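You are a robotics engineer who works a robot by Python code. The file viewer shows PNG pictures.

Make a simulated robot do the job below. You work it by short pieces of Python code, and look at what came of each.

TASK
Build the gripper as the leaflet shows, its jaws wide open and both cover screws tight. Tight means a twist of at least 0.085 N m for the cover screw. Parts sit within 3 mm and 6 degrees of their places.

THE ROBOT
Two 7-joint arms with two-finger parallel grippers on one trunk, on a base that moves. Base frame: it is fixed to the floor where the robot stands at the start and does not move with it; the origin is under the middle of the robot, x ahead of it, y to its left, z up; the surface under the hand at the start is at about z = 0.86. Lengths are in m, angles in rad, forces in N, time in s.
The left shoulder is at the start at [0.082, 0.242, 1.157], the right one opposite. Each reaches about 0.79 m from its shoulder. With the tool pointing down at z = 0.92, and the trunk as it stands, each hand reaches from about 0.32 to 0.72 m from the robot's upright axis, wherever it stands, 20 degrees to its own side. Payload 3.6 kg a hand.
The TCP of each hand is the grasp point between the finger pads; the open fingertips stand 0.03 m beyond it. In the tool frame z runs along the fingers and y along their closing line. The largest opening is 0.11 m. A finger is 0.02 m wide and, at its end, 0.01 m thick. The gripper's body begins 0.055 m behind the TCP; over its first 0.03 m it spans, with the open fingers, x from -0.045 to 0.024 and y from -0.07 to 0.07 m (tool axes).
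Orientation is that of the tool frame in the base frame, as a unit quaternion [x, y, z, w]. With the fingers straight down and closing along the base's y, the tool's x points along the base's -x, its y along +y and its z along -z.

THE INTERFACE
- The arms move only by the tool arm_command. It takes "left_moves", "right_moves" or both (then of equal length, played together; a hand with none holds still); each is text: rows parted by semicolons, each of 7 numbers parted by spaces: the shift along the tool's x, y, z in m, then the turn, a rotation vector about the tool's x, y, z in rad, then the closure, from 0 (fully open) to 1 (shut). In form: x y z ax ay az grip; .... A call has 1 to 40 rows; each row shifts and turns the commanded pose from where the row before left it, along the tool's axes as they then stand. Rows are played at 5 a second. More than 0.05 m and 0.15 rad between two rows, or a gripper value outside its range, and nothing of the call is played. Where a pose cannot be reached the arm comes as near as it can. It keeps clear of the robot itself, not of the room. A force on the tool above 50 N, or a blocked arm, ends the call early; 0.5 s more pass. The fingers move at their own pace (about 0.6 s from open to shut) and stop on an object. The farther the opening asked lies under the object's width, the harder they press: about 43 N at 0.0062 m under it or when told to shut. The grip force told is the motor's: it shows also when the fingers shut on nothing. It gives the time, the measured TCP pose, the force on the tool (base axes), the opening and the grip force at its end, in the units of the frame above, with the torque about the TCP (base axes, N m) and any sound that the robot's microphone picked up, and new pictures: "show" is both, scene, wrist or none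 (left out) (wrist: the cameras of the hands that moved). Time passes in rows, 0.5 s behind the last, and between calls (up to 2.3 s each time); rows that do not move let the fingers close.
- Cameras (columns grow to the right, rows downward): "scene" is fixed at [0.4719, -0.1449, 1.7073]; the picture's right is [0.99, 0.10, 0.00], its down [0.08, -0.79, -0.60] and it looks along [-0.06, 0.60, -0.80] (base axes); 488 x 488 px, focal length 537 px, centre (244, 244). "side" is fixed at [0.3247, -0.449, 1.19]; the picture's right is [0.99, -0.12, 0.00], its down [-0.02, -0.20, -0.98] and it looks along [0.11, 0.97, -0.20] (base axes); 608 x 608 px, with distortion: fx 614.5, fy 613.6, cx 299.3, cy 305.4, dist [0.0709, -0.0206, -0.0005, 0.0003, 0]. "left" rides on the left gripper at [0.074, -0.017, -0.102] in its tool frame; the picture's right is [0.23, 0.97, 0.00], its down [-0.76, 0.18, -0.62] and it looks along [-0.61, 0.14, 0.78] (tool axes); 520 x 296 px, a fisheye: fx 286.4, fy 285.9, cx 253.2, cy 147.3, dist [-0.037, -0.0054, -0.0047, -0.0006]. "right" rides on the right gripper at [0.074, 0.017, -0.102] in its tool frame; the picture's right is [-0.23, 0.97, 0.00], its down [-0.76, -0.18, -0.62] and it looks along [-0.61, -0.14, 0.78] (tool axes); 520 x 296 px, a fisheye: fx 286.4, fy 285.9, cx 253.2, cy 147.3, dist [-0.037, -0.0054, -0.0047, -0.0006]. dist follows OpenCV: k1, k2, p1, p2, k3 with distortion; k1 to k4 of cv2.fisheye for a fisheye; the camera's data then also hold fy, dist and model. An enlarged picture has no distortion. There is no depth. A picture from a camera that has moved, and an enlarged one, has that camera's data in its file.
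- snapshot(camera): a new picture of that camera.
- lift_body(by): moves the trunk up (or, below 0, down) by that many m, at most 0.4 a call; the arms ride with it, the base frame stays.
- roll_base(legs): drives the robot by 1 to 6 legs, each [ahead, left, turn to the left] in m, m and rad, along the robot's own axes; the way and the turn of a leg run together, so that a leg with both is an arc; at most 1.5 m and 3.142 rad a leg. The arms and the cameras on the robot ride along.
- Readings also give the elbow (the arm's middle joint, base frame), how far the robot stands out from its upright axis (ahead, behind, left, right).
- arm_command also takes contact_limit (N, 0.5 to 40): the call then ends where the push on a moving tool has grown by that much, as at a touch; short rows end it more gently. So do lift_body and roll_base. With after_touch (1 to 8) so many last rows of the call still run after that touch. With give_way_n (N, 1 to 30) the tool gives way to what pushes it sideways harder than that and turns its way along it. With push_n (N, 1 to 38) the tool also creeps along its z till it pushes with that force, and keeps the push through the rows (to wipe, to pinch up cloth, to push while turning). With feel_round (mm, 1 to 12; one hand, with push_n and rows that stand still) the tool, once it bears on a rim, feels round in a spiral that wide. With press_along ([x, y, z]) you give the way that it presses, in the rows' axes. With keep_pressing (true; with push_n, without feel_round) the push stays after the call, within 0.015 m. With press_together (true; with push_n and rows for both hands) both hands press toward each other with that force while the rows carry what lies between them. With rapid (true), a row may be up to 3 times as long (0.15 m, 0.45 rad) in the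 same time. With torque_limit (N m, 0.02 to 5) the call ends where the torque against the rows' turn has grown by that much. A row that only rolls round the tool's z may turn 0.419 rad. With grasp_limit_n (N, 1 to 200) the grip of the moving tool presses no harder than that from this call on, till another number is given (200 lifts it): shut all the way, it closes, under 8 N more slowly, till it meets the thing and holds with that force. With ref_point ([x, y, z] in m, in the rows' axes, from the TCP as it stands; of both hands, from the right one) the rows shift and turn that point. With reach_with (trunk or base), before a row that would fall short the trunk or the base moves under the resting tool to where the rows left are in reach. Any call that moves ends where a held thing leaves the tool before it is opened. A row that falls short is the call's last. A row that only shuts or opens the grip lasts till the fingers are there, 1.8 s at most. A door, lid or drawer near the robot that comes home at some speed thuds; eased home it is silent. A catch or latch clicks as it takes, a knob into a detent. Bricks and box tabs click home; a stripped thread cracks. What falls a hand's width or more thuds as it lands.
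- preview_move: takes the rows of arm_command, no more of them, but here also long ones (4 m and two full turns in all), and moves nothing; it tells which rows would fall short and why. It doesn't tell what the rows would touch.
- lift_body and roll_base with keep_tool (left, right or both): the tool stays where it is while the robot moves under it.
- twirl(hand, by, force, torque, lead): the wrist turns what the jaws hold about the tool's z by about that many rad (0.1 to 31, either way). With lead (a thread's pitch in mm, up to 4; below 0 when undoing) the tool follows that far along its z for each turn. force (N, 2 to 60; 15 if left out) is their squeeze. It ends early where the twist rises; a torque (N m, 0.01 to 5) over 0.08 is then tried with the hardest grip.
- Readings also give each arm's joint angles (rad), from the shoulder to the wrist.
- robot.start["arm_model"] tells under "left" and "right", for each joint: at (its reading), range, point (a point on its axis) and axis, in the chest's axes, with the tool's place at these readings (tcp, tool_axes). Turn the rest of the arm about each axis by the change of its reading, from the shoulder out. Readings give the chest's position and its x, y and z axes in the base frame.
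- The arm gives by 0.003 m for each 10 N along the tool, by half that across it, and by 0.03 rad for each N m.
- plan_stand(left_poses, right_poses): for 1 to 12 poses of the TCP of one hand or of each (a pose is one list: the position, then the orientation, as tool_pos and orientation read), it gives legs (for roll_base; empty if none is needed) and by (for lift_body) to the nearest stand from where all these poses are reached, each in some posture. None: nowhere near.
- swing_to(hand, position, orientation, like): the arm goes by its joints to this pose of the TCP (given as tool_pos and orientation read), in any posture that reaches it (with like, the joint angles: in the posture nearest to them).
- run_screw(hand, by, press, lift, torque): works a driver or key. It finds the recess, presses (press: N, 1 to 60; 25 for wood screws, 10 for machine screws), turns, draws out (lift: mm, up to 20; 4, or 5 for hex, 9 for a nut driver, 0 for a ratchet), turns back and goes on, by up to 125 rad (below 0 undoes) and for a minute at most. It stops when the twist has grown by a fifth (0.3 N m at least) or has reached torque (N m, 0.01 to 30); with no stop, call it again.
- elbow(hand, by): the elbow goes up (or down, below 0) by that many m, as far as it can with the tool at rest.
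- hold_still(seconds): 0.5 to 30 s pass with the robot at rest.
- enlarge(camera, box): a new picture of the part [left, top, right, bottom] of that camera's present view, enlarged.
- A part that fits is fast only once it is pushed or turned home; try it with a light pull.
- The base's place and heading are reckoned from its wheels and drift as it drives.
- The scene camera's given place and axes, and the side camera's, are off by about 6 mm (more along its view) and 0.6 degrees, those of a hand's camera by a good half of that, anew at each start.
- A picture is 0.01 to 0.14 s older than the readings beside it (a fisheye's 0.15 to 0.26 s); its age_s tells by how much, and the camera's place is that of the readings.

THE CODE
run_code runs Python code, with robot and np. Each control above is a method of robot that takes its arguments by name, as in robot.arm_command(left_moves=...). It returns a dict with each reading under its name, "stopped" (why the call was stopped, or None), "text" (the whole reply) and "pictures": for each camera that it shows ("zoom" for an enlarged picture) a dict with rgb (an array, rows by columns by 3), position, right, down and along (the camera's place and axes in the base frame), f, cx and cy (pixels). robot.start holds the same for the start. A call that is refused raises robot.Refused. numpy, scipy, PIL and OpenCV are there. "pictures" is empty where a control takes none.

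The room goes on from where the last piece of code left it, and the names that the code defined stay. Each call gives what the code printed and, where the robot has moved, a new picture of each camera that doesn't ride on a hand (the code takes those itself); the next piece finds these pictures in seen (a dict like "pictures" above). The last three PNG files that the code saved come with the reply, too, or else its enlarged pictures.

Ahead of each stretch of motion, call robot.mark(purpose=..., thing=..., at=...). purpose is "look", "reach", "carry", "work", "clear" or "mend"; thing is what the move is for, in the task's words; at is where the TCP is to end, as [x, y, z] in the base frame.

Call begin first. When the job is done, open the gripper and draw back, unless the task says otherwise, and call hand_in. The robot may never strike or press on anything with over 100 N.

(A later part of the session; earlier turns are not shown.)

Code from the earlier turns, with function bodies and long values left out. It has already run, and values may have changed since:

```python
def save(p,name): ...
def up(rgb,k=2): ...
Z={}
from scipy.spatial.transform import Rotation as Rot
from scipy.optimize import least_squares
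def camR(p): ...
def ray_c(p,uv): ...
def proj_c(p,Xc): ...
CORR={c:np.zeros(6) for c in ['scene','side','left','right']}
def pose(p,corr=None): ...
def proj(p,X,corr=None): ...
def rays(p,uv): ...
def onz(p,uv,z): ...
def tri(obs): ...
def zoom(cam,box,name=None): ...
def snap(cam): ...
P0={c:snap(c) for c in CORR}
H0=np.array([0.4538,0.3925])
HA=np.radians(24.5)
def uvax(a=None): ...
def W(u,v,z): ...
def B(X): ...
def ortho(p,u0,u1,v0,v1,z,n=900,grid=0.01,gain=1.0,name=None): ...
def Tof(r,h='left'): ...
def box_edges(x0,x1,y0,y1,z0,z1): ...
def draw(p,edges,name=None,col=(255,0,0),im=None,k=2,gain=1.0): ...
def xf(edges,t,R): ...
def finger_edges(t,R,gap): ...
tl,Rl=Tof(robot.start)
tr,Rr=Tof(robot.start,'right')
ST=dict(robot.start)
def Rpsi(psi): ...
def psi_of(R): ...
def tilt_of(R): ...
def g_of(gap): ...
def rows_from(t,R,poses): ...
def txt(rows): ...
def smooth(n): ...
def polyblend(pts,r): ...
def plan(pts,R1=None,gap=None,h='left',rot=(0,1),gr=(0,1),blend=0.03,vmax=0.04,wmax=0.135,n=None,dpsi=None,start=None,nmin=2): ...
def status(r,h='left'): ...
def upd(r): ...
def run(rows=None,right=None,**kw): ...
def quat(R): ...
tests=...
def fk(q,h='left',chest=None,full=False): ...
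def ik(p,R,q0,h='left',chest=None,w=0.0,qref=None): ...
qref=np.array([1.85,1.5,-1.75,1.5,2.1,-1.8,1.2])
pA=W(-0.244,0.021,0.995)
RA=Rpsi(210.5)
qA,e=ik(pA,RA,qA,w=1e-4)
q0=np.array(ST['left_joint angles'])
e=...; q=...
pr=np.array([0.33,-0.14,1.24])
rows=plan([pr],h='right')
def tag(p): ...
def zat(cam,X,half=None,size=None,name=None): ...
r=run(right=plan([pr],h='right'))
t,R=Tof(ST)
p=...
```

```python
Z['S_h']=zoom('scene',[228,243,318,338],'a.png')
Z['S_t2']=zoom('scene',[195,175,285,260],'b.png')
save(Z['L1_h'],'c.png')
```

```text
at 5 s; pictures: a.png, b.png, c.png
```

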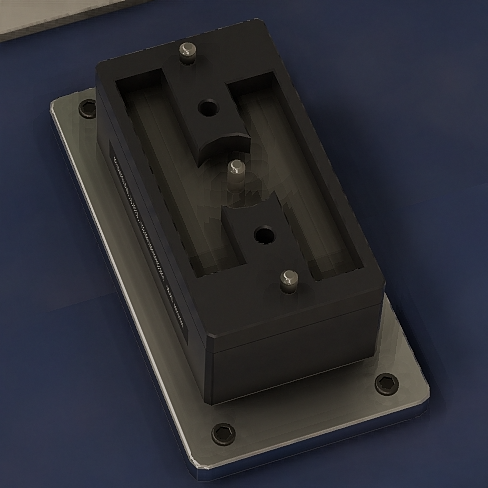

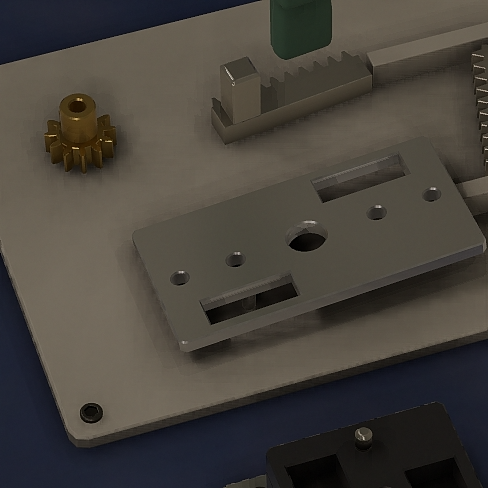

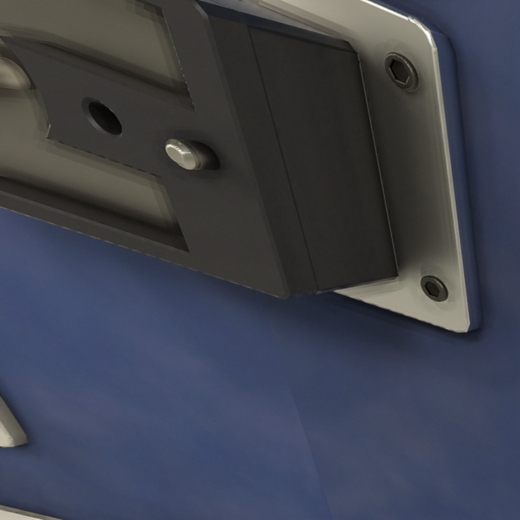

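```python
def orth(M):
    u,s,vt=np.linalg.svd(np.array(M,float)); return u@vt
NOM={'left':(np.array([0.0744,-0.0175,-0.1017]),orth([[0.2269,-0.762,-0.6065],[0.9739,0.178,0.1408],[0,-0.6226,0.7825]])),
     'right':(np.array([0.0744,0.0175,-0.1017]),orth([[-0.2269,-0.762,-0.6065],[0.9739,-0.178,-0.1408],[0,-0.6226,0.7825]]))}
NOISE={}
def sid(p): return (p['cam'],)+tuple(np.round(p['tool'][0],4))+tuple(np.round(p['tool'][1][:,0],3))
def toolpose(p,noise=None):
    t,R=p['tool']; n=(NOISE if noise is None else noise).get(sid(p))
    if n is None: return t,R
    return t+n[:3], Rot.from_rotvec(n[3:]).as_matrix()@R
def cam_in_tool(cam,corr=None):
    c=(corr or CORR)[cam]; t0,R0=NOM[cam]
    return R0@Rot.from_rotvec(c[3:]).as_matrix(), t0+c[:3]
def pose(p,corr=None,noise=None):
    if 'tool' in p:
        t,R=toolpose(p,noise); Rc,tc=cam_in_tool(p['cam'],corr); return R@Rc,t+R@tc
    R=camR(p); t=np.array(p['position'],float); c=(corr or CORR)[p['cam']]
    return R@Rot.from_rotvec(c[3:]).as_matrix(), t+R@c[:3]
Z['D_h']=zoom('side',[280,345,365,430])
OBS={
 'dowelL':[('L_h',375,332),('D_h',157,120),('S_h',188,46),('L1_h',175,152)],
 'dowelR':[('L_h',82,383),('D_h',428,245),('S_h',289,274)],
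 'axle':[('L_h',228,351),('D_h',286,199),('S_h',236,165)],
 'holeL':[('L_h',311,332),('D_h',212,181),('S_h',208,107),('L1_h',102,116)],
 'holeR':[('L_h',150,360),('D_h',363,255),('S_h',264,235)],
 'pl_FL':[('L_h',427,167),('D_cov',431,511),('L1_h',399,71)],
 'pl_BL':[('L_h',466,321),('L1_h',432,288)],
 'pl_FR':[('R_t',428,42),('D_h',360,574),('S_h',223,433)],
 'pl_BR':[('R_t',455,138),('D_b',566,446),('S_h',387,382)],
 'tL_F':[('L_t',51,137),('D_cov',59,483),('S_t2',91,411)],
 'tL_B':[('S_t',348,20),('D_rk',385,205),('L1_b',478,418)],
 'pinion':[('L_t',339,169),('D_t',69,261),('S_t2',77,105)],
 'cov1':[('L_cov',216,134),('D_cov',187,337),('S_t2',180,277)],
 'cov2':[('L_cov',226,235),('D_cov',287,309),('S_t2',235,259),('L1_c',299,30)],
 'covc':[('L_cov',239,354),('D_cov',413,275),('S_t2',307,235),('L1_c',275,197),('S_t',143,304)],
 'cov3':[('L_cov',251,467),('D_cov',535,241),('S_t2',377,212),('L1_c',255,342),('S_t',214,280)],
 'cov4':[('L_t2',130,253),('S_t2',432,194),('S_t',269,261),('D_t',413,282)],
 'postA':[('L_t2',449,47),('D_cov',236,100),('L1_a',256,221),('S_t',76,136),('S_t2',239,68)],
 'postB':[('L_t2',231,401),('D_rk',449,203),('L1_b',84,263),('S_t',351,173)],
 'rail1':[('L_t2',156,452),('L1_b',14,293),('S_t',440,222)],
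 'rail2':[('L1_b',321,372),('S_t',366,87)],
 'scr1':[('S_r2',350,187),('D_r1',100,498),('R_t',166,299)],
 'scr2':[('S_r2',396,290),('D_r1',234,567),('R_t',119,328)],
 'tR_F':[('R_t',292,40),('D_c',14,299),('Lf1',152,107)],
 'tR_B':[('R_t',187,462),('D_c',571,321)],
}
# finger edges: (picture, hand, tool pose, point a, point b, pixels)
FL=[]
def fline(k,h,tool,a,b,px): FL.append((k,h,tool,np.array(a),np.array(b),np.array(px,float)))
g=0.0551
fline('Lf1','left',None,[-.01,-g,.03],[.01,-g,.03],[(403,118),(402,235)])
fline('Lf2','left',None,[-.01,g,.03],[.01,g,.03],[(93,83),(46,172)])
fline('Lf2','left',None,[-.01,g,.03],[-.01,g,-.02],[(50,198),(160,448)])
fline('Lf1','left',None,[.01,-g,.03],[.01,-g-.003,.03],[(385,106)])
fline('Lf2','left',None,[.01,g,.03],[.01,g+.003,.03],[(115,75)])
fline('Df','right',(tr,Rr),[-.01,g,.03],[.01,g,.03],[(150,546),(235,546)])
fline('Df','right',(tr,Rr),[-.01,g,.03],[-.01,g,-.03],[(247,520),(254,120)])
fline('Df','right',(tr,Rr),[.01,-g,.03],[.01,-g,-.0],[(279,505),(282,310)])
fline('Df','right',(tr,Rr),[-.01,-g,.03],[.01,-g,.03],[(300,530),(410,530)])
def BA(verbose=True):
    names=list(OBS); cams=['scene','side','left','right']
    stops=sorted({sid(Z[o[0]]) for n in names for o in OBS[n] if 'tool' in Z[o[0]]})
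    X0=np.array([tri([(Z[k],(u,v)) for k,u,v in OBS[n]])[0] for n in names])
    x0=np.r_[np.concatenate([CORR[c] for c in cams]),np.concatenate([NOISE.get(s,np.zeros(6)) for s in stops]),X0.ravel(),0]
    ns=len(stops)
    keys=sorted({o[0] for n in names for o in OBS[n]}|{f[0] for f in FL})
    ob={k:[(i,o[1],o[2]) for i,n in enumerate(names) for o in OBS[n] if o[0]==k] for k in keys}
    def un(x): return {c:x[6*i:6*i+6] for i,c in enumerate(cams)},{s:x[24+6*i:30+6*i] for i,s in enumerate(stops)},x[24+6*ns:-1].reshape(-1,3),x[-1]
    def f(x,det=False):
        co,no,X,dg=un(x); res=[]; D=[]
        PS={k:pose(Z[k],co,no) for k in keys}
        for k in keys:
            if not ob[k]: continue
            o=np.array(ob[k]); R,t=PS[k]; e=proj_c(Z[k],(X[o[:,0].astype(int)]-t)@R)-o[:,1:]
            res.append(e.ravel()/1.0); D+=[(names[int(i)],k,ee) for i,ee in zip(o[:,0],e)]
        for k,h,tool,a,b,px in FL:
            R,t=PS[k]; tt,RR=tool if tool is not None else toolpose(Z[k],no)
            sh=np.array([0,np.sign(a[1])*dg,0])
            q=proj_c(Z[k],(np.array([tt+RR@(a+sh),tt+RR@(b+sh)])-t)@R); d=q[1]-q[0]; nn=np.array([-d[1],d[0]])/np.linalg.norm(d)
            e=(px-q[0])@nn; res.append(e/2.5); D.append(('finger',k,e))
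        for c in cams:
            s=(0.006,0.0105) if c in('scene','side') else (0.003,0.006)
            res+= [co[c][:3]/s[0],co[c][3:]/s[1]]
        for s in stops: res+=[no[s][:3]/0.0003,no[s][3:]/0.001]
        res.append([dg/0.0004])
        return D if det else np.concatenate(res)
    s=least_squares(f,x0,loss='soft_l1',f_scale=1.5,x_scale=1e-3)
    co,no,X,dg=un(s.x); CORR.update(co); NOISE.update(no)
    PT=dict(zip(names,X))
    if verbose:
        cov=np.linalg.inv(s.jac.T@s.jac); sd=np.sqrt(np.diag(cov))
        for i,c in enumerate(cams): print(c,(co[c][:3]*1e3).round(2),np.degrees(co[c][3:]).round(2),'sd',(sd[6*i:6*i+3]*1e3).round(2),np.degrees(sd[6*i+3:6*i+6]).round(2))
        for s_ in stops: print(s_[:4],(no[s_][:3]*1e3).round(2),np.degrees(no[s_][3:]).round(2))
        print('dg',dg)
        for n,k,e in f(s.x,True):
            if np.abs(e).max()>2: print('  big',n,k,e.round(1))
        for n in names: print(n,PT[n],(B(PT[n])*1e3).round(1))
    return PT
PT=BA()
```

```text
scene [-5.56  2.18 -2.01] [ 0.5  -0.1   0.47] sd [2.48 2.21 2.08] [0.13 0.16 0.17]
side [ 2.65 -0.93 -2.89] [-0.07  0.14  0.08] sd [1.07 1.16 2.31] [0.1  0.08 0.18]
left [-0.68 -3.04 -2.67] [ 0.   -0.07 -0.05] sd [0.59 0.36 0.82] [0.13 0.1  0.1 ]
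right [ 2.4  -1.91  0.69] [ 0.26 -0.24 -0.16] sd [2.15 2.27 1.77] [0.26 0.26 0.19]
('left', np.float64(0.3075), np.float64(0.4542), np.float64(1.1576)) [0.07 0.07 0.13] [-0.01 -0.    0.03]
('left', np.float64(0.3724), np.float64(0.6238), np.float64(0.995)) [ 0.02 -0.05 -0.05] [ 0.   -0.   -0.01]
('right', np.float64(0.4359), np.float64(0.0415), np.float64(1.2316)) [-0.02 -0.02 -0.01] [-0.    0.01  0.  ]
dg 0.0005350341415201011
  big finger Lf2 [-2.  -0.6]
  big finger Lf2 [-1.5 -2.5]
  big finger Lf1 [-2.9]
dowelL [0.4369 0.4347 0.9225] [-45.4   2.2 922.5]
dowelR [0.4781 0.3434 0.9231] [ 54.7   1.7 923.1]
axle [0.4575 0.3889 0.9186] [  4.8   1.8 918.6]
holeL [0.446  0.4147 0.9148] [-23.5   2.1 914.8]
holeR [0.469  0.3633 0.9149] [ 32.8   1.7 914.9]
pl_FL [0.4006 0.4426 0.8701] [-67.7 -27.7 870.1]
pl_BL [0.4553 0.4674 0.8705] [-67.5  32.4 870.5]
pl_FR [0.4598 0.3107 0.8704] [ 76.9 -28.4 870.4]
pl_BR [0.5149 0.3362 0.8699] [ 76.6  32.2 869.9]
tL_F [0.3357 0.4767 0.8662] [-125.6  -72.6  866.2]
tL_B [0.476  0.7277 0.8655] [-295.8  159.2  865.5]
pinion [0.3139 0.606  0.8878] [-252.3  -38.8  887.8]
cov1 [0.3613 0.5355 0.874 ] [-168.4  -24.9  874. ]
cov2 [0.3813 0.5445 0.8761] [-168.4   -3.   876.1]
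covc [0.4067 0.5563 0.8784] [-168.6   25.1  878.4]
cov3 [0.4322 0.5682 0.8809] [-168.8   53.2  880.9]
cov4 [0.4522 0.5777 0.8827] [-169.2   75.3  882.7]
postA [0.3754 0.6225 0.8971] [-241.8   24.   897.1]
postB [0.4807 0.6131 0.897 ] [-189.6  116.   897. ]
rail1 [0.5163 0.6101 0.8764] [-172.1  147.2  876.4]
rail2 [0.4849 0.6801 0.876 ] [-248.8  147.5  876. ]
scr1 [0.5707 0.1623 0.8847] [258.   10.9 884.7]
scr2 [0.5846 0.1308 0.8853] [292.4  10.5 885.3]
tR_F [0.4427 0.2397 0.8663] [134.5 -73.4 866.3]
tR_B [0.7239 0.1799 0.8659] [305.5 157.6 865.9]
at 5 s; pictures: 085_zoom.png
```

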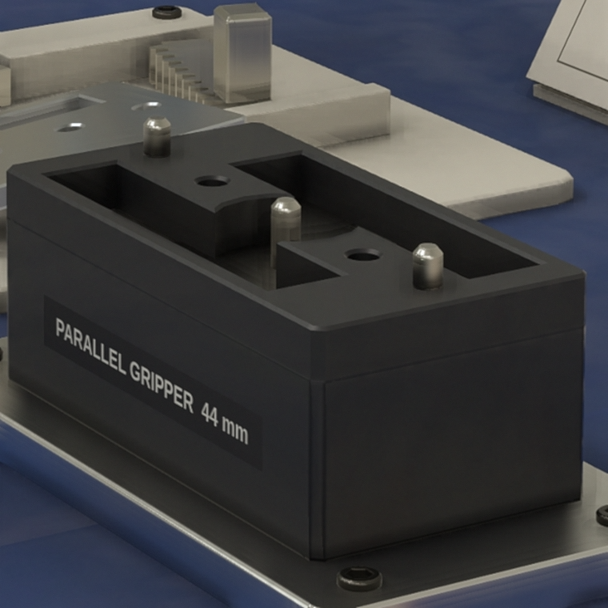

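```python
def setbench():
    global H0,HA
    H0=((PT['dowelL']+PT['dowelR']+PT['holeL']+PT['holeR'])/4)[:2]
    d=(PT['dowelR']-PT['dowelL'])+0.56*(PT['holeR']-PT['holeL'])+0.7*(PT['pl_FR']+PT['pl_BR']-PT['pl_FL']-PT['pl_BL'])
    HA=np.arctan2(d[1],d[0])+np.pi/2; print(H0,np.degrees(HA))
setbench()
for n,o in {'rackA far back corner top':[(Z['L1_a'],(158,459)),(Z['D_cov'],(464,167)),(Z['S_t'],(208,138))],
 'rackA near back corner top':[(Z['L1_a'],(225,107)),(Z['D_cov'],(216,221)),(Z['S_t'],(62,196))],
 'rackA near back corner bottom':[(Z['L1_a'],(230,68)),(Z['D_cov'],(216,266)),(Z['S_t'],(63,212))]}.items():
    X,e=tri(o); print(n,B(X)*1e3,e*1e3)
ortho(Z['L1_a'],-0.275,-0.215,0.0,0.085,0.873,n=1020,grid=0.005,name='a.png')
ortho(Z['L1_b'],-0.26,-0.17,0.085,0.15,0.873,n=1080,grid=0.005,name='b.png')
ortho(Z['S_h'],-0.07,0.07,-0.045,0.045,0.9149,n=1120,gain=2,name='c.png')
```

```text
[0.4575 0.3891] 24.270518228921304
rackA far back corner top [-248.0159   75.4773  874.4005] [0.7116 0.639  0.9103]
rackA near back corner top [-239.5787   13.122   873.9363] [1.5937 0.5533 1.1499]
rackA near back corner bottom [-239.1908   12.0952  864.4573] [0.2131 0.0599 0.1682]
at 5 s; pictures: a.png, b.png, c.png
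```

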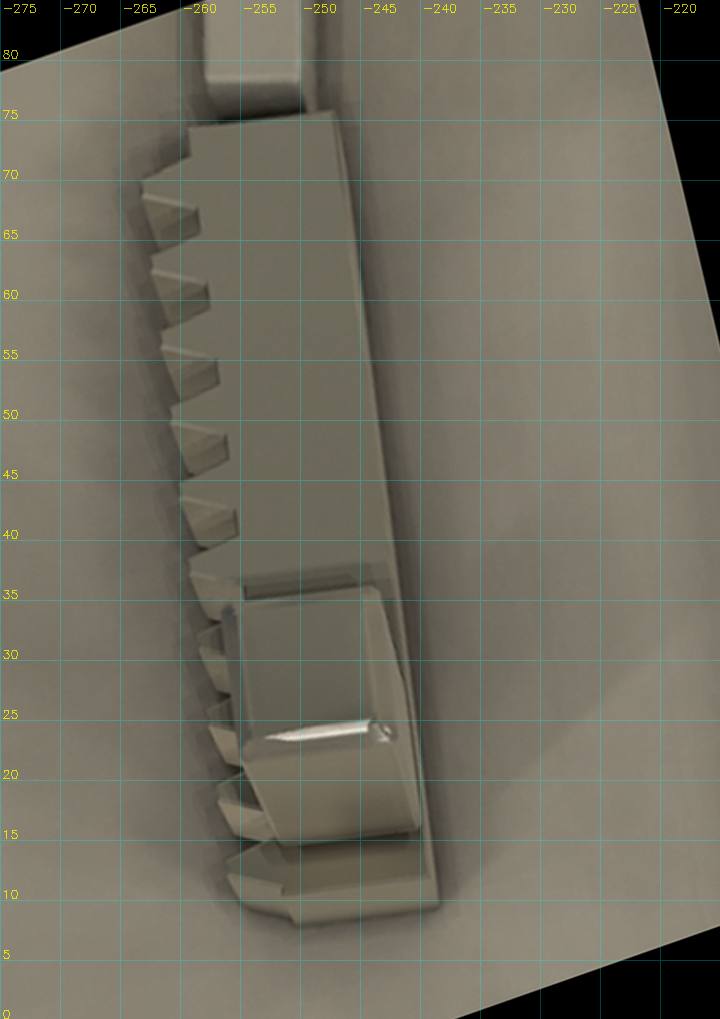

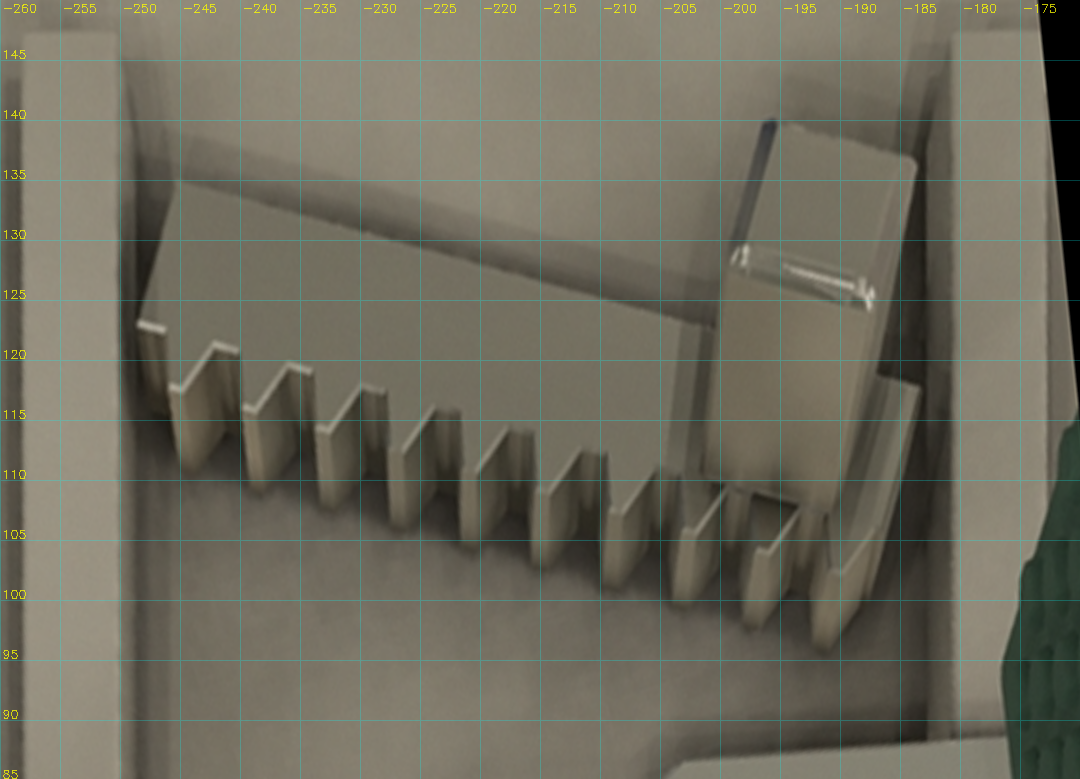

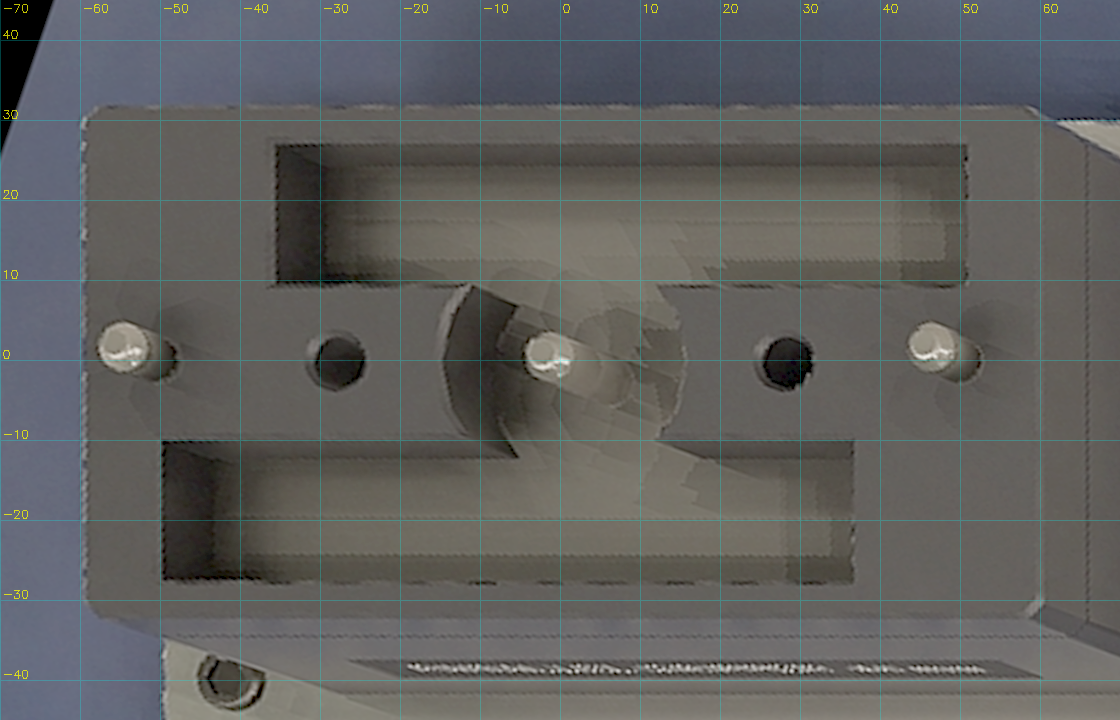

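```python
def poly(P,closed=True):
    P=[np.array(p,float) for p in P]; return [(P[i],P[(i+1)%len(P)]) for i in range(len(P)-(0 if closed else 1))]
def circ(c,r,n=32): return poly([np.array(c)+[r*np.cos(a),r*np.sin(a),0] for a in np.linspace(0,2*np.pi,n,endpoint=False)])
def mm(E): return [(a/1000,b/1000) for a,b in E]
def Rz(deg): return Rot.from_euler('z',deg,degrees=True).as_matrix()
def RB(deg=0): return Rz(np.degrees(HA)-90+deg)   # bench frame (u,v,z) turned by deg
PITCH=2*np.pi; T0=-8.2
def rack_outline(z):
    P=[(-9.5,-6,z),(54.5,-6,z),(54.5,6,z)]
    for i in range(9,-1,-1):
        c=T0+i*PITCH; P+=[(c+2.2,6,z),(c+0.55,10.5,z),(c-0.55,10.5,z),(max(c-2.2,-9.5),6,z)]
    return poly(P)
RACK=mm(rack_outline(10)+box_edges(-5.5,5.5,-5.5,5.5,10,33)+poly([(-9.5,6,0),(-9.5,-6,0),(54.5,-6,0)],False))
def obj(u,v,z,deg): return W(u/1000,v/1000,z/1000),RB(deg)
oA=obj(-246.3,21.4,864,97.6); oB=obj(-194.3,114.1,864,164.5)
draw(Z['L1_a'],xf(RACK,*oA),'a.png'); draw(Z['L1_b'],xf(RACK,*oB),'b.png'); draw(Z['D_cov'],xf(RACK,*oA),'c.png',k=1.7)
print(B(PT['postA'])*1e3,B(PT['postB'])*1e3)
```

```text
[-246.5891   21.1281  897.0533] [-194.7446  113.2808  897.0394]
at 5 s; pictures: a.png, b.png, c.png
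```

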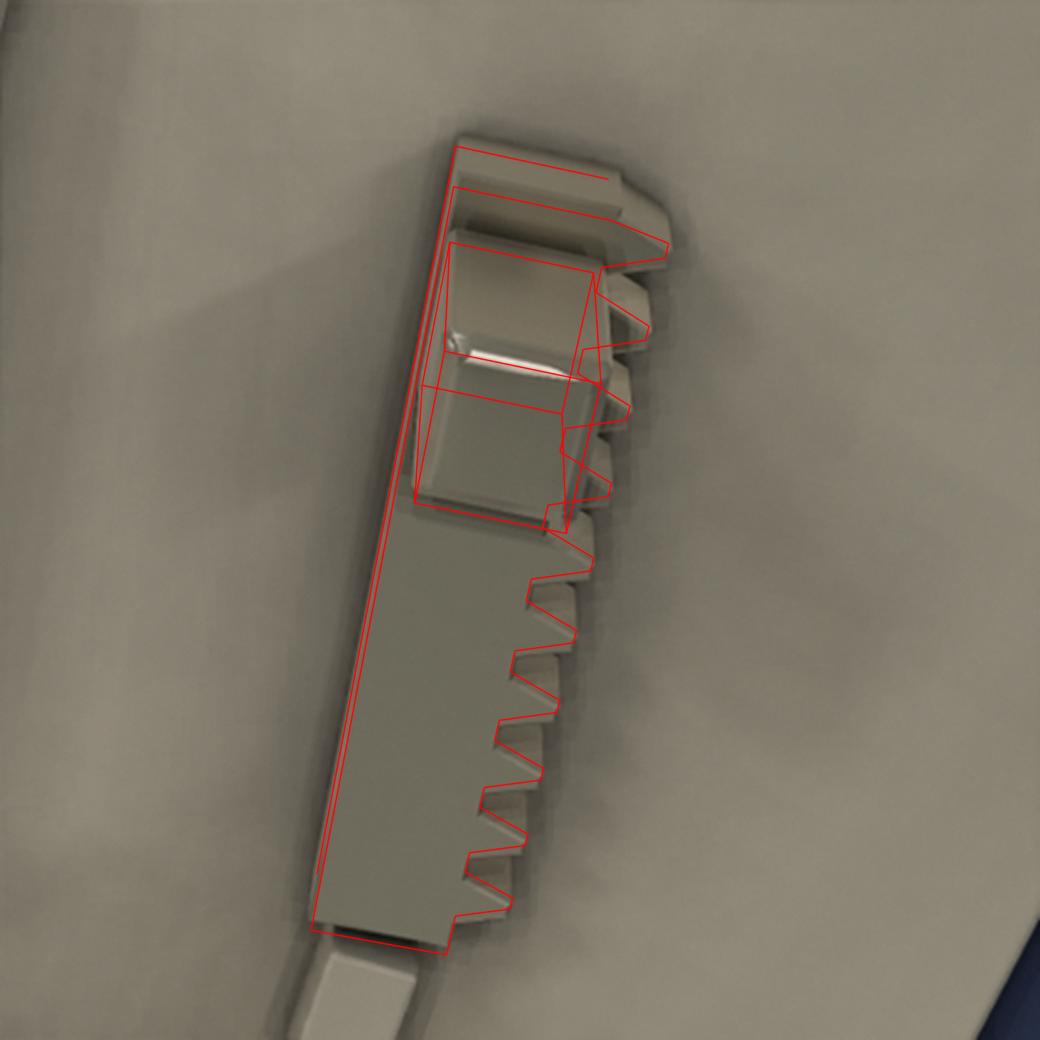

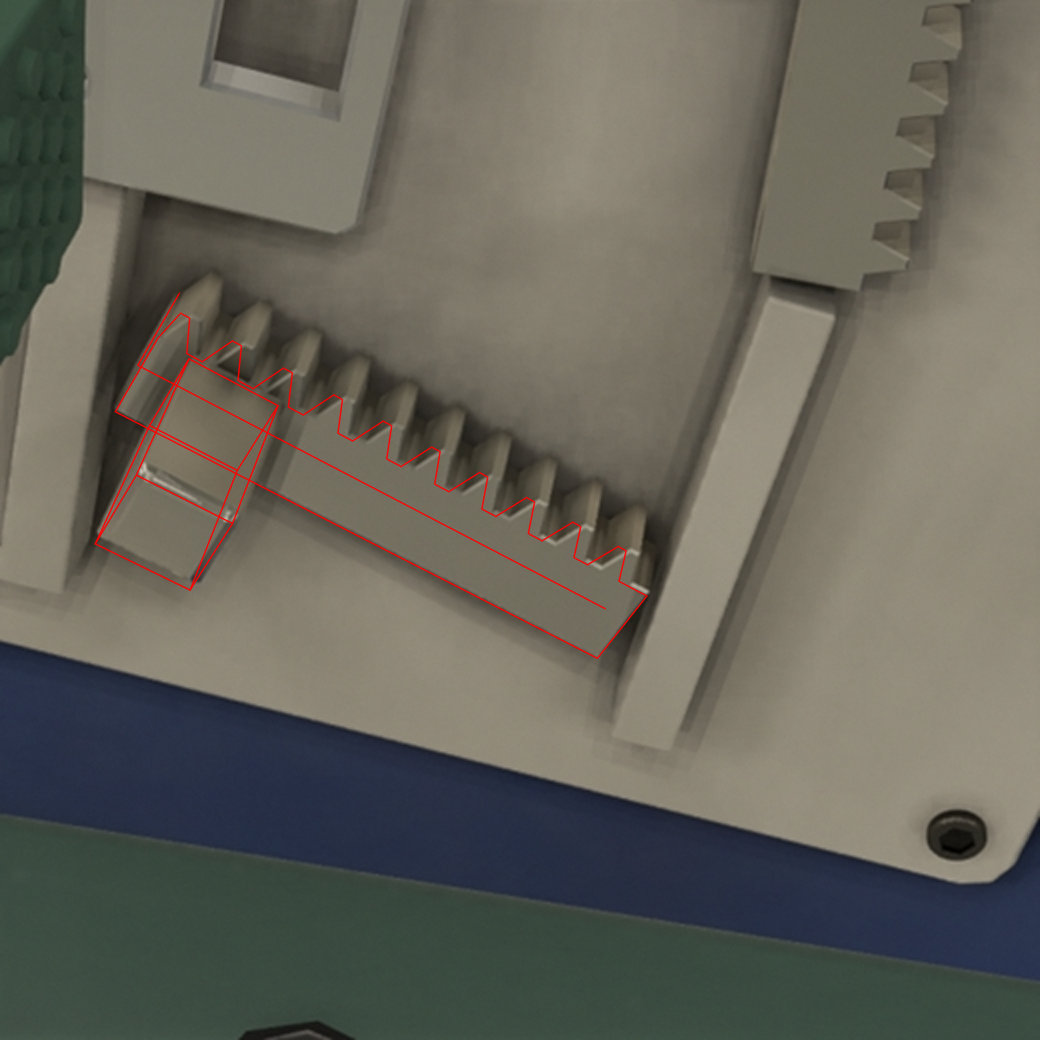

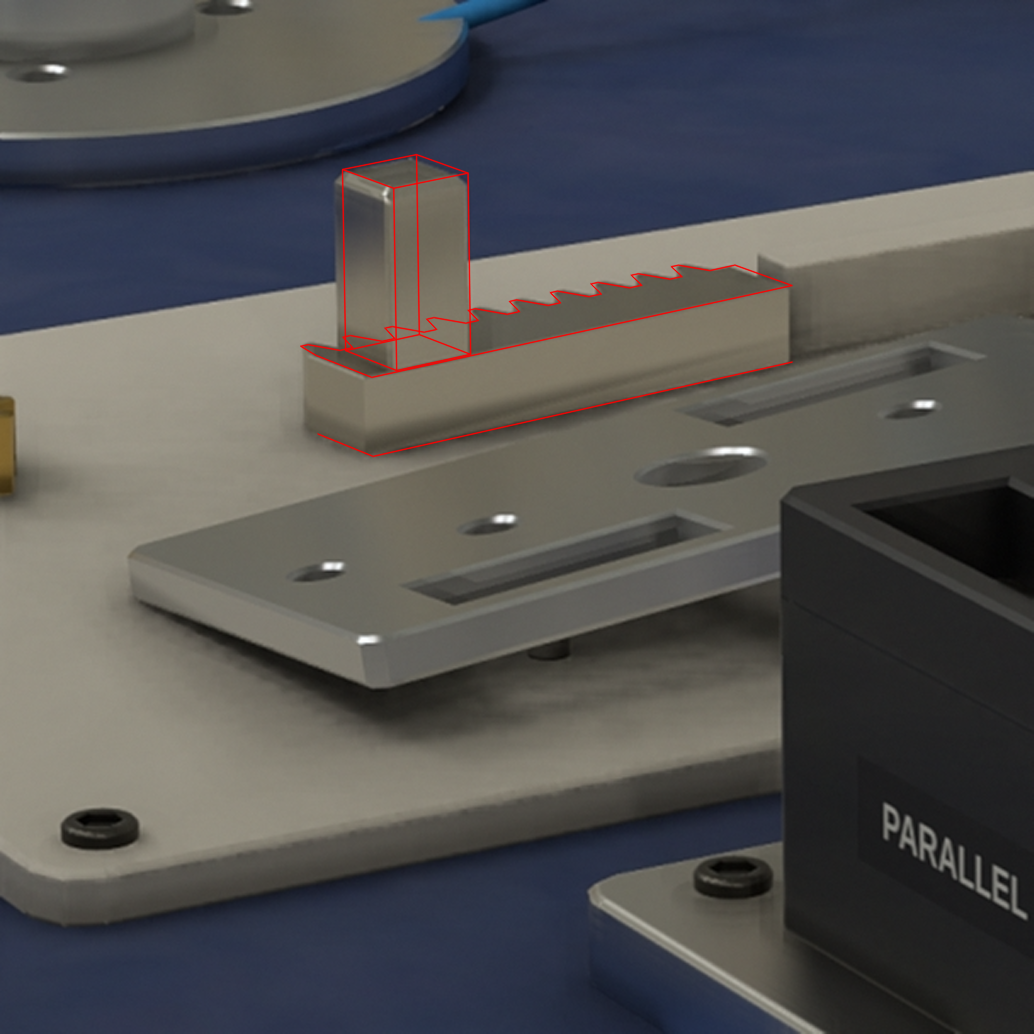

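```python
RACK=mm(rack_outline(10)+box_edges(-6,6,-6,6,10,32)+poly([(-9.5,6,0),(-9.5,-6,0),(54.5,-6,0)],False))
def psiB(deg): return (np.degrees(HA)-90+deg)%360   # tool x along bench direction deg (0=+u, 90=+v)
gA=W(-0.2466,0.0209,0.915)
robot.mark(purpose='reach',thing='first rack',at=list(gA))
r=run(plan([gA],Rpsi(psiB(97.6+180)),gap=0.026,gr=(0,0.6),vmax=0.018))
Z['L2_a']=tag(zoom('left',[195,85,315,205]))
oA=obj(-246.5,20.8,864.3,97.6)
t,R=Tof(ST)
im=draw(Z['L2_a'],xf(RACK,*oA)); draw(Z['L2_a'],finger_edges(t,R,ST['left_finger_gap']),'a.png',col=(0,255,255),im=im)
Z['D2']=zat('side',gA-[0,0,0.025],half=45)
im=draw(Z['D2'],xf(RACK,*oA),k=1.5); draw(Z['D2'],finger_edges(t,R,ST['left_finger_gap']),'b.png',col=(0,255,255),im=im,k=1.5)
```

```text
t=6.9 stop: None | pos [0.3732 0.6216 0.9158] B [-246.6411   18.7528  915.8   ] psi 211.69 tilt [-0.33 -0.09] F [0.3, -0.9, -0.7] T [-0.05, 0.01, 0.02] gap 0.0252 gf 0.1
  >> left joints allow a turn about the tool's z of: [3.84, -2.094]
at 7 s; pictures: scene, side, a.png, b.png
```

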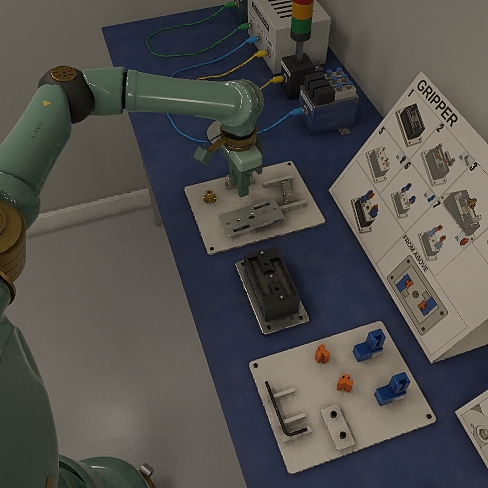

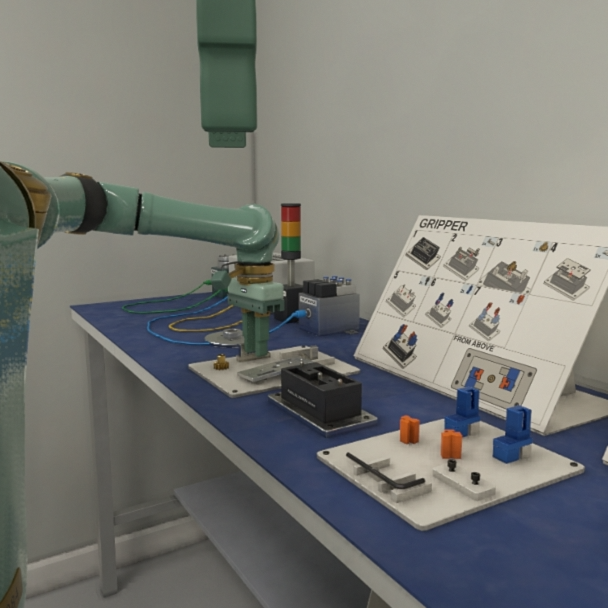

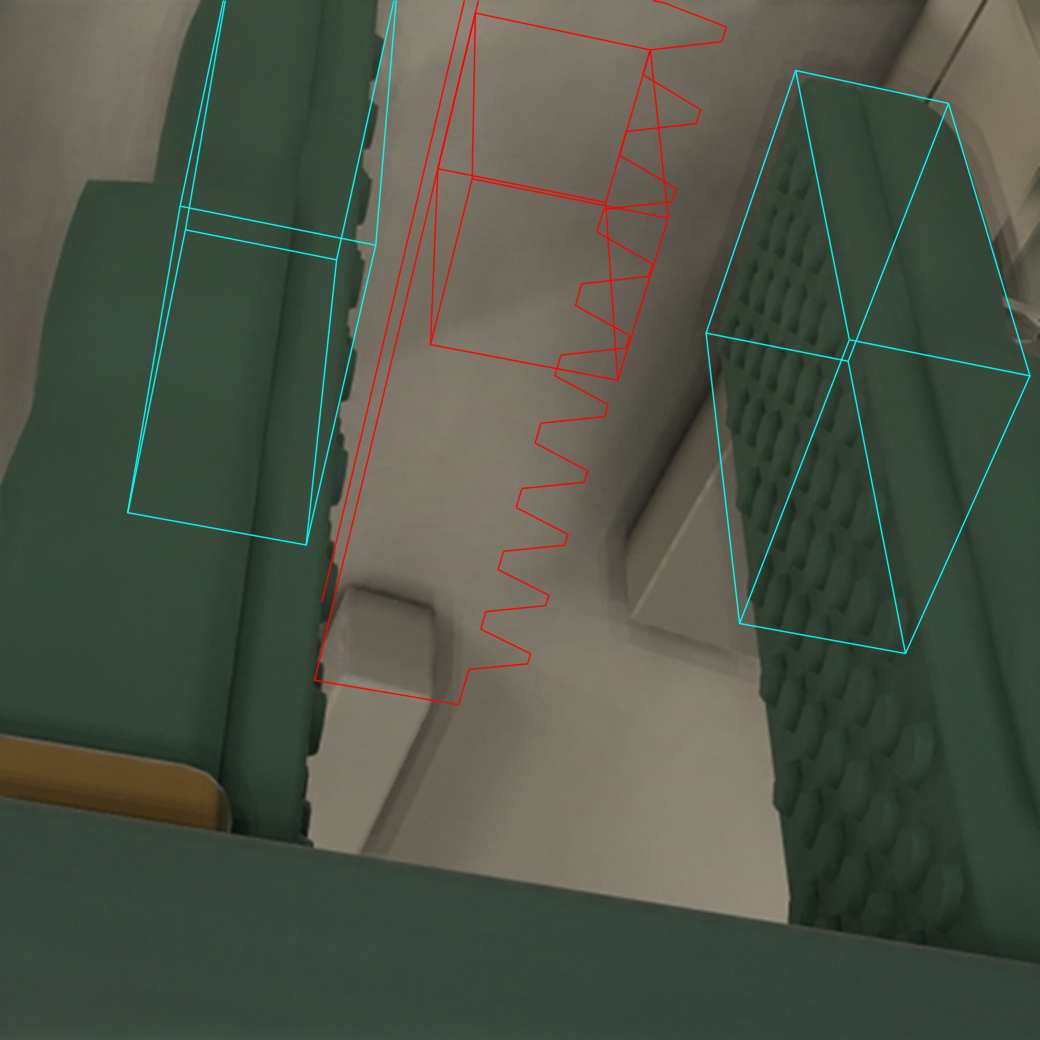

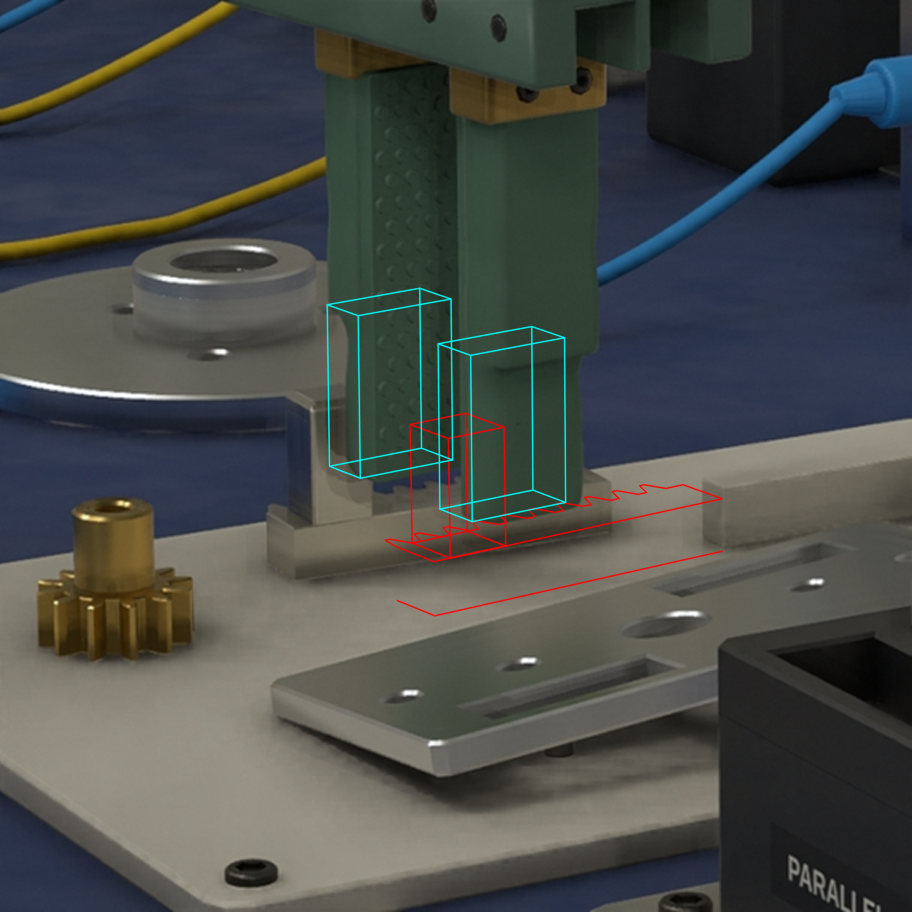

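```python
print(r['text'])
p=tag(snap('left')); print(p['position'],p['age_s'],pose(p)[1]); save(up(p['rgb']),'a.png')
Z['D2b']=zat('side',gA-[0,0,0.025],half=45)
im=draw(Z['D2b'],xf(RACK,*oA),k=1.5); draw(Z['D2b'],finger_edges(t,R,ST['left_finger_gap']),'b.png',col=(0,255,255),im=im,k=1.5)
Z['S2']=zat('scene',gA-[0,0,0.025],half=45)
im=draw(Z['S2'],xf(RACK,*oA),k=2,gain=1.5); draw(Z['S2'],finger_edges(t,R,ST['left_finger_gap']),'c.png',col=(0,255,255),im=im,k=2)
```

```text
time_s: 6.9
left_tool_pos: [0.3732, 0.6216, 0.9158]
left_orientation: [-0.273, 0.962, 0.0, -0.003]
left_contact_force: [0.3, -0.9, -0.7]
left_torque: [-0.05, 0.01, 0.02]
left_finger_gap: 0.0252
left_gripper_force: 0.1
left_joint angles: [1.408, 1.613, -1.414, 1.477, 2.112, -1.676, 0.923]
left_elbow: [0.0973, 0.5551, 1.1576]
right_tool_pos: [0.3285, -0.1416, 1.2388]
right_orientation: [0.0, 1.0, -0.001, 0.0]
right_contact_force: [0.1, -0.6, -0.4]
right_torque: [0.0, 0.01, 0.01]
right_finger_gap: 0.11
right_gripper_force: 0.0
right_joint angles: [2.576, 0.665, -1.567, 1.967, -1.539, 2.213, -2.536]
right_elbow: [0.2573, -0.4113, 1.352]
left joints allow a turn about the tool's z of: [3.84, -2.094]
trunk travel left (down, up): [-0.273, 0.49]
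robot x, y, heading: [-0.0012, -0.0046, -0.004]
stands out: [0.428, 0.284, 0.683, 0.471]
chest position: [0.0622, 0.0004, 1.16]
chest axes: [[0.9849, 0.0, -0.1728], [0.0, 1.0, -0.0002], [0.1728, 0.0002, 0.9849]]
[0.3214 0.5686 1.019 ] 0.25 [0.3219 0.5656 1.0206]
at 7 s; pictures: a.png, b.png, c.png
```

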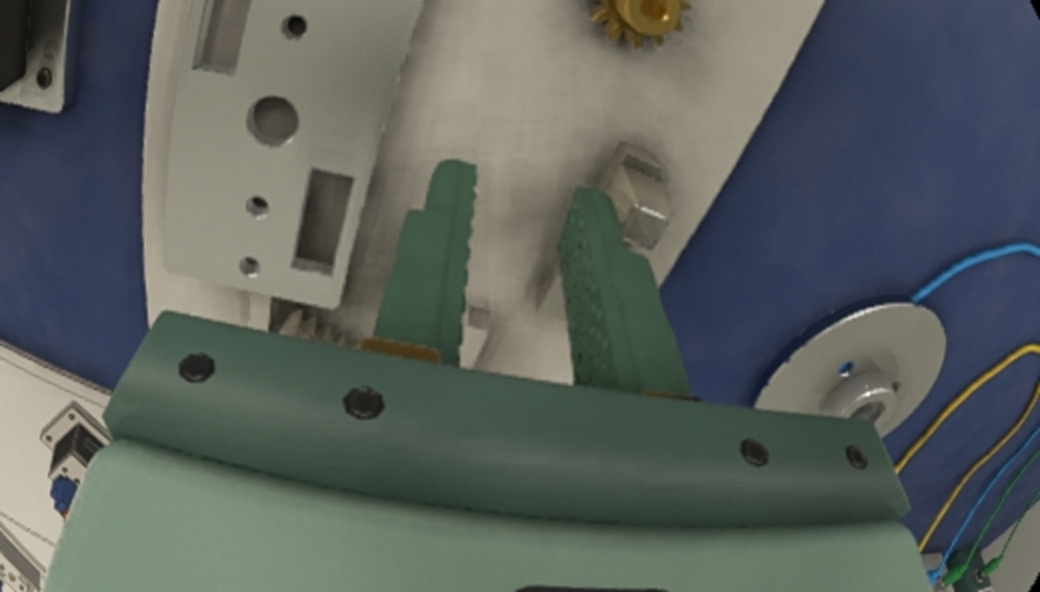

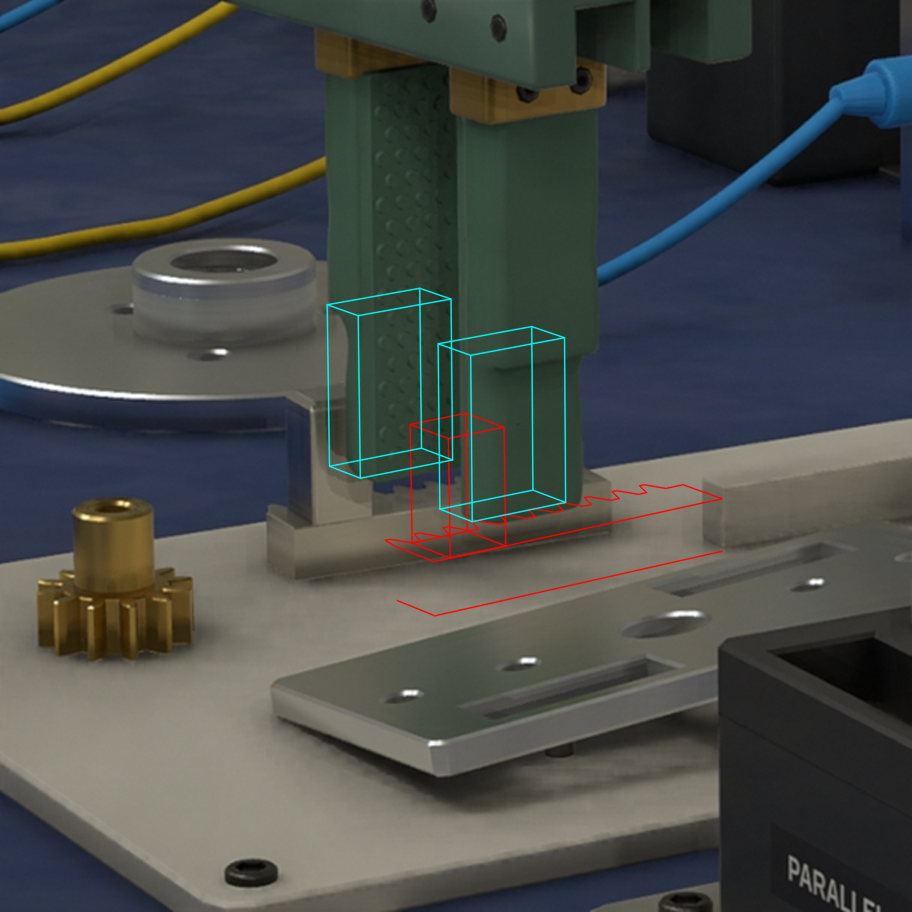

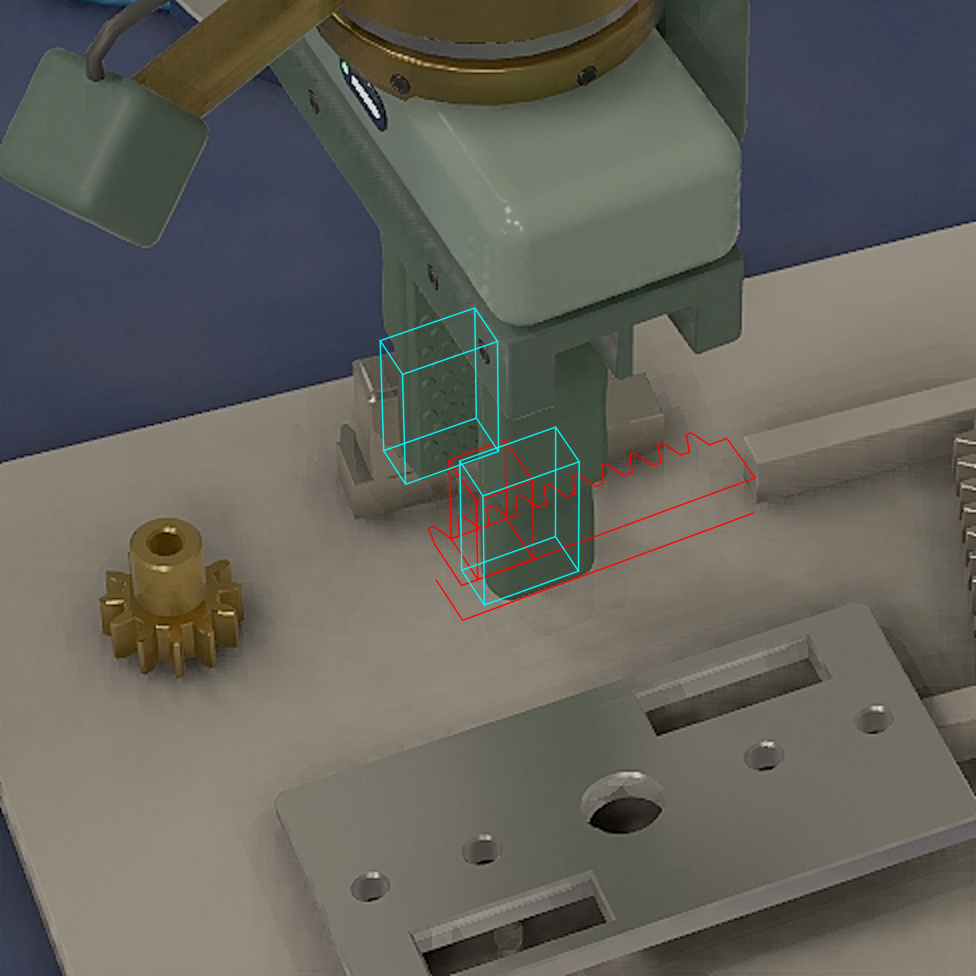

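```python
s=robot.snapshot(camera='left'); print([k for k in s.keys()])
Z['L2_b']=tag(zoom('left',[255,60,365,170],'a.png'))
X,e=tri([(Z['D2b'],(297/1.5,577/1.5)),(Z['S2'],(356/2,517/2))]); print(B(X)*1e3,e)
for z in (0.8643,): print(B(onz(Z['D2b'],(297/1.5,577/1.5),z))*1e3,B(onz(Z['S2'],(356/2,517/2),z))*1e3,B(onz(Z['S2'],(664/2,440/2),z))*1e3,B(onz(Z['D2b'],(611/1.5,533/1.5),z))*1e3)
print(fk(np.array(ST['left_joint angles']))[0])
```

```text
['stopped', 'text', 'taken', 'pictures']
[-271.5509    0.7677  864.8013] [0. 0.]
[-273.0726    1.4764  864.3   ] [-271.9995    0.9024  864.3   ] [-272.0416   65.5083  864.3   ] [-268.3052   63.5994  864.3   ]
[0.3737 0.6219 0.9163]
at 7 s; pictures: a.png
```

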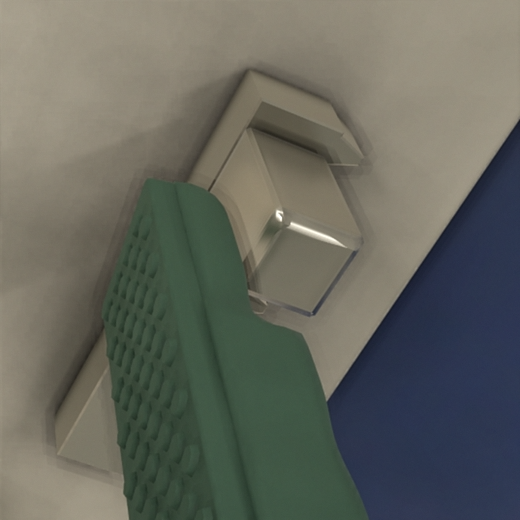

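```python
def tool_from_cam(p):
    t0,R0=NOM[p['cam']]; R=camR(p)@R0.T; return np.array(p['position'])-R@t0,R
for k in ['Lf1','L1_a','L2_a','L2_b']:
    t,R=tool_from_cam(Z[k]); print(k,B(t)*1e3,psi_of(R),tilt_of(R),'| reading',B(Z[k]['tool'][0])*1e3)
Z['L2_b']['tool']=(gA.copy(),Rpsi(psiB(97.6+180)))
oA=obj(-277.8,10.4,864.3,89)
im=draw(Z['L2_b'],xf(RACK,*oA),'a.png')
im=draw(Z['D2b'],xf(RACK,*oA),k=1.5); draw(Z['D2b'],finger_edges(*Z['L2_b']['tool'],ST['left_finger_gap']),'b.png',col=(0,255,255),im=im,k=1.5)
im=draw(Z['S2'],xf(RACK,*oA),k=2,gain=1.5); draw(Z['S2'],finger_edges(*Z['L2_b']['tool'],ST['left_finger_gap']),'c.png',col=(0,255,255),im=im,k=2)
```

```text
Lf1 [-120.3584 -110.4376 1157.0567] 180.09255897378003 [0.0363 0.0313] | reading [-121.0425 -109.9493 1157.6   ]
L1_a [-248.6637   18.6036  995.1871] 210.39622925026836 [ 0.1204 -0.032 ] | reading [-248.9755   18.9278  995.    ]
L2_a [-246.4361   20.9     917.0081] 211.60661516816202 [-0.1974 -0.1127] | reading [-246.6411   18.7528  915.8   ]
L2_b [-246.4361   20.9     917.0081] 211.60661516816202 [-0.1974 -0.1127] | reading [-246.6411   18.7528  915.8   ]
at 7 s; pictures: a.png, b.png, c.png
```

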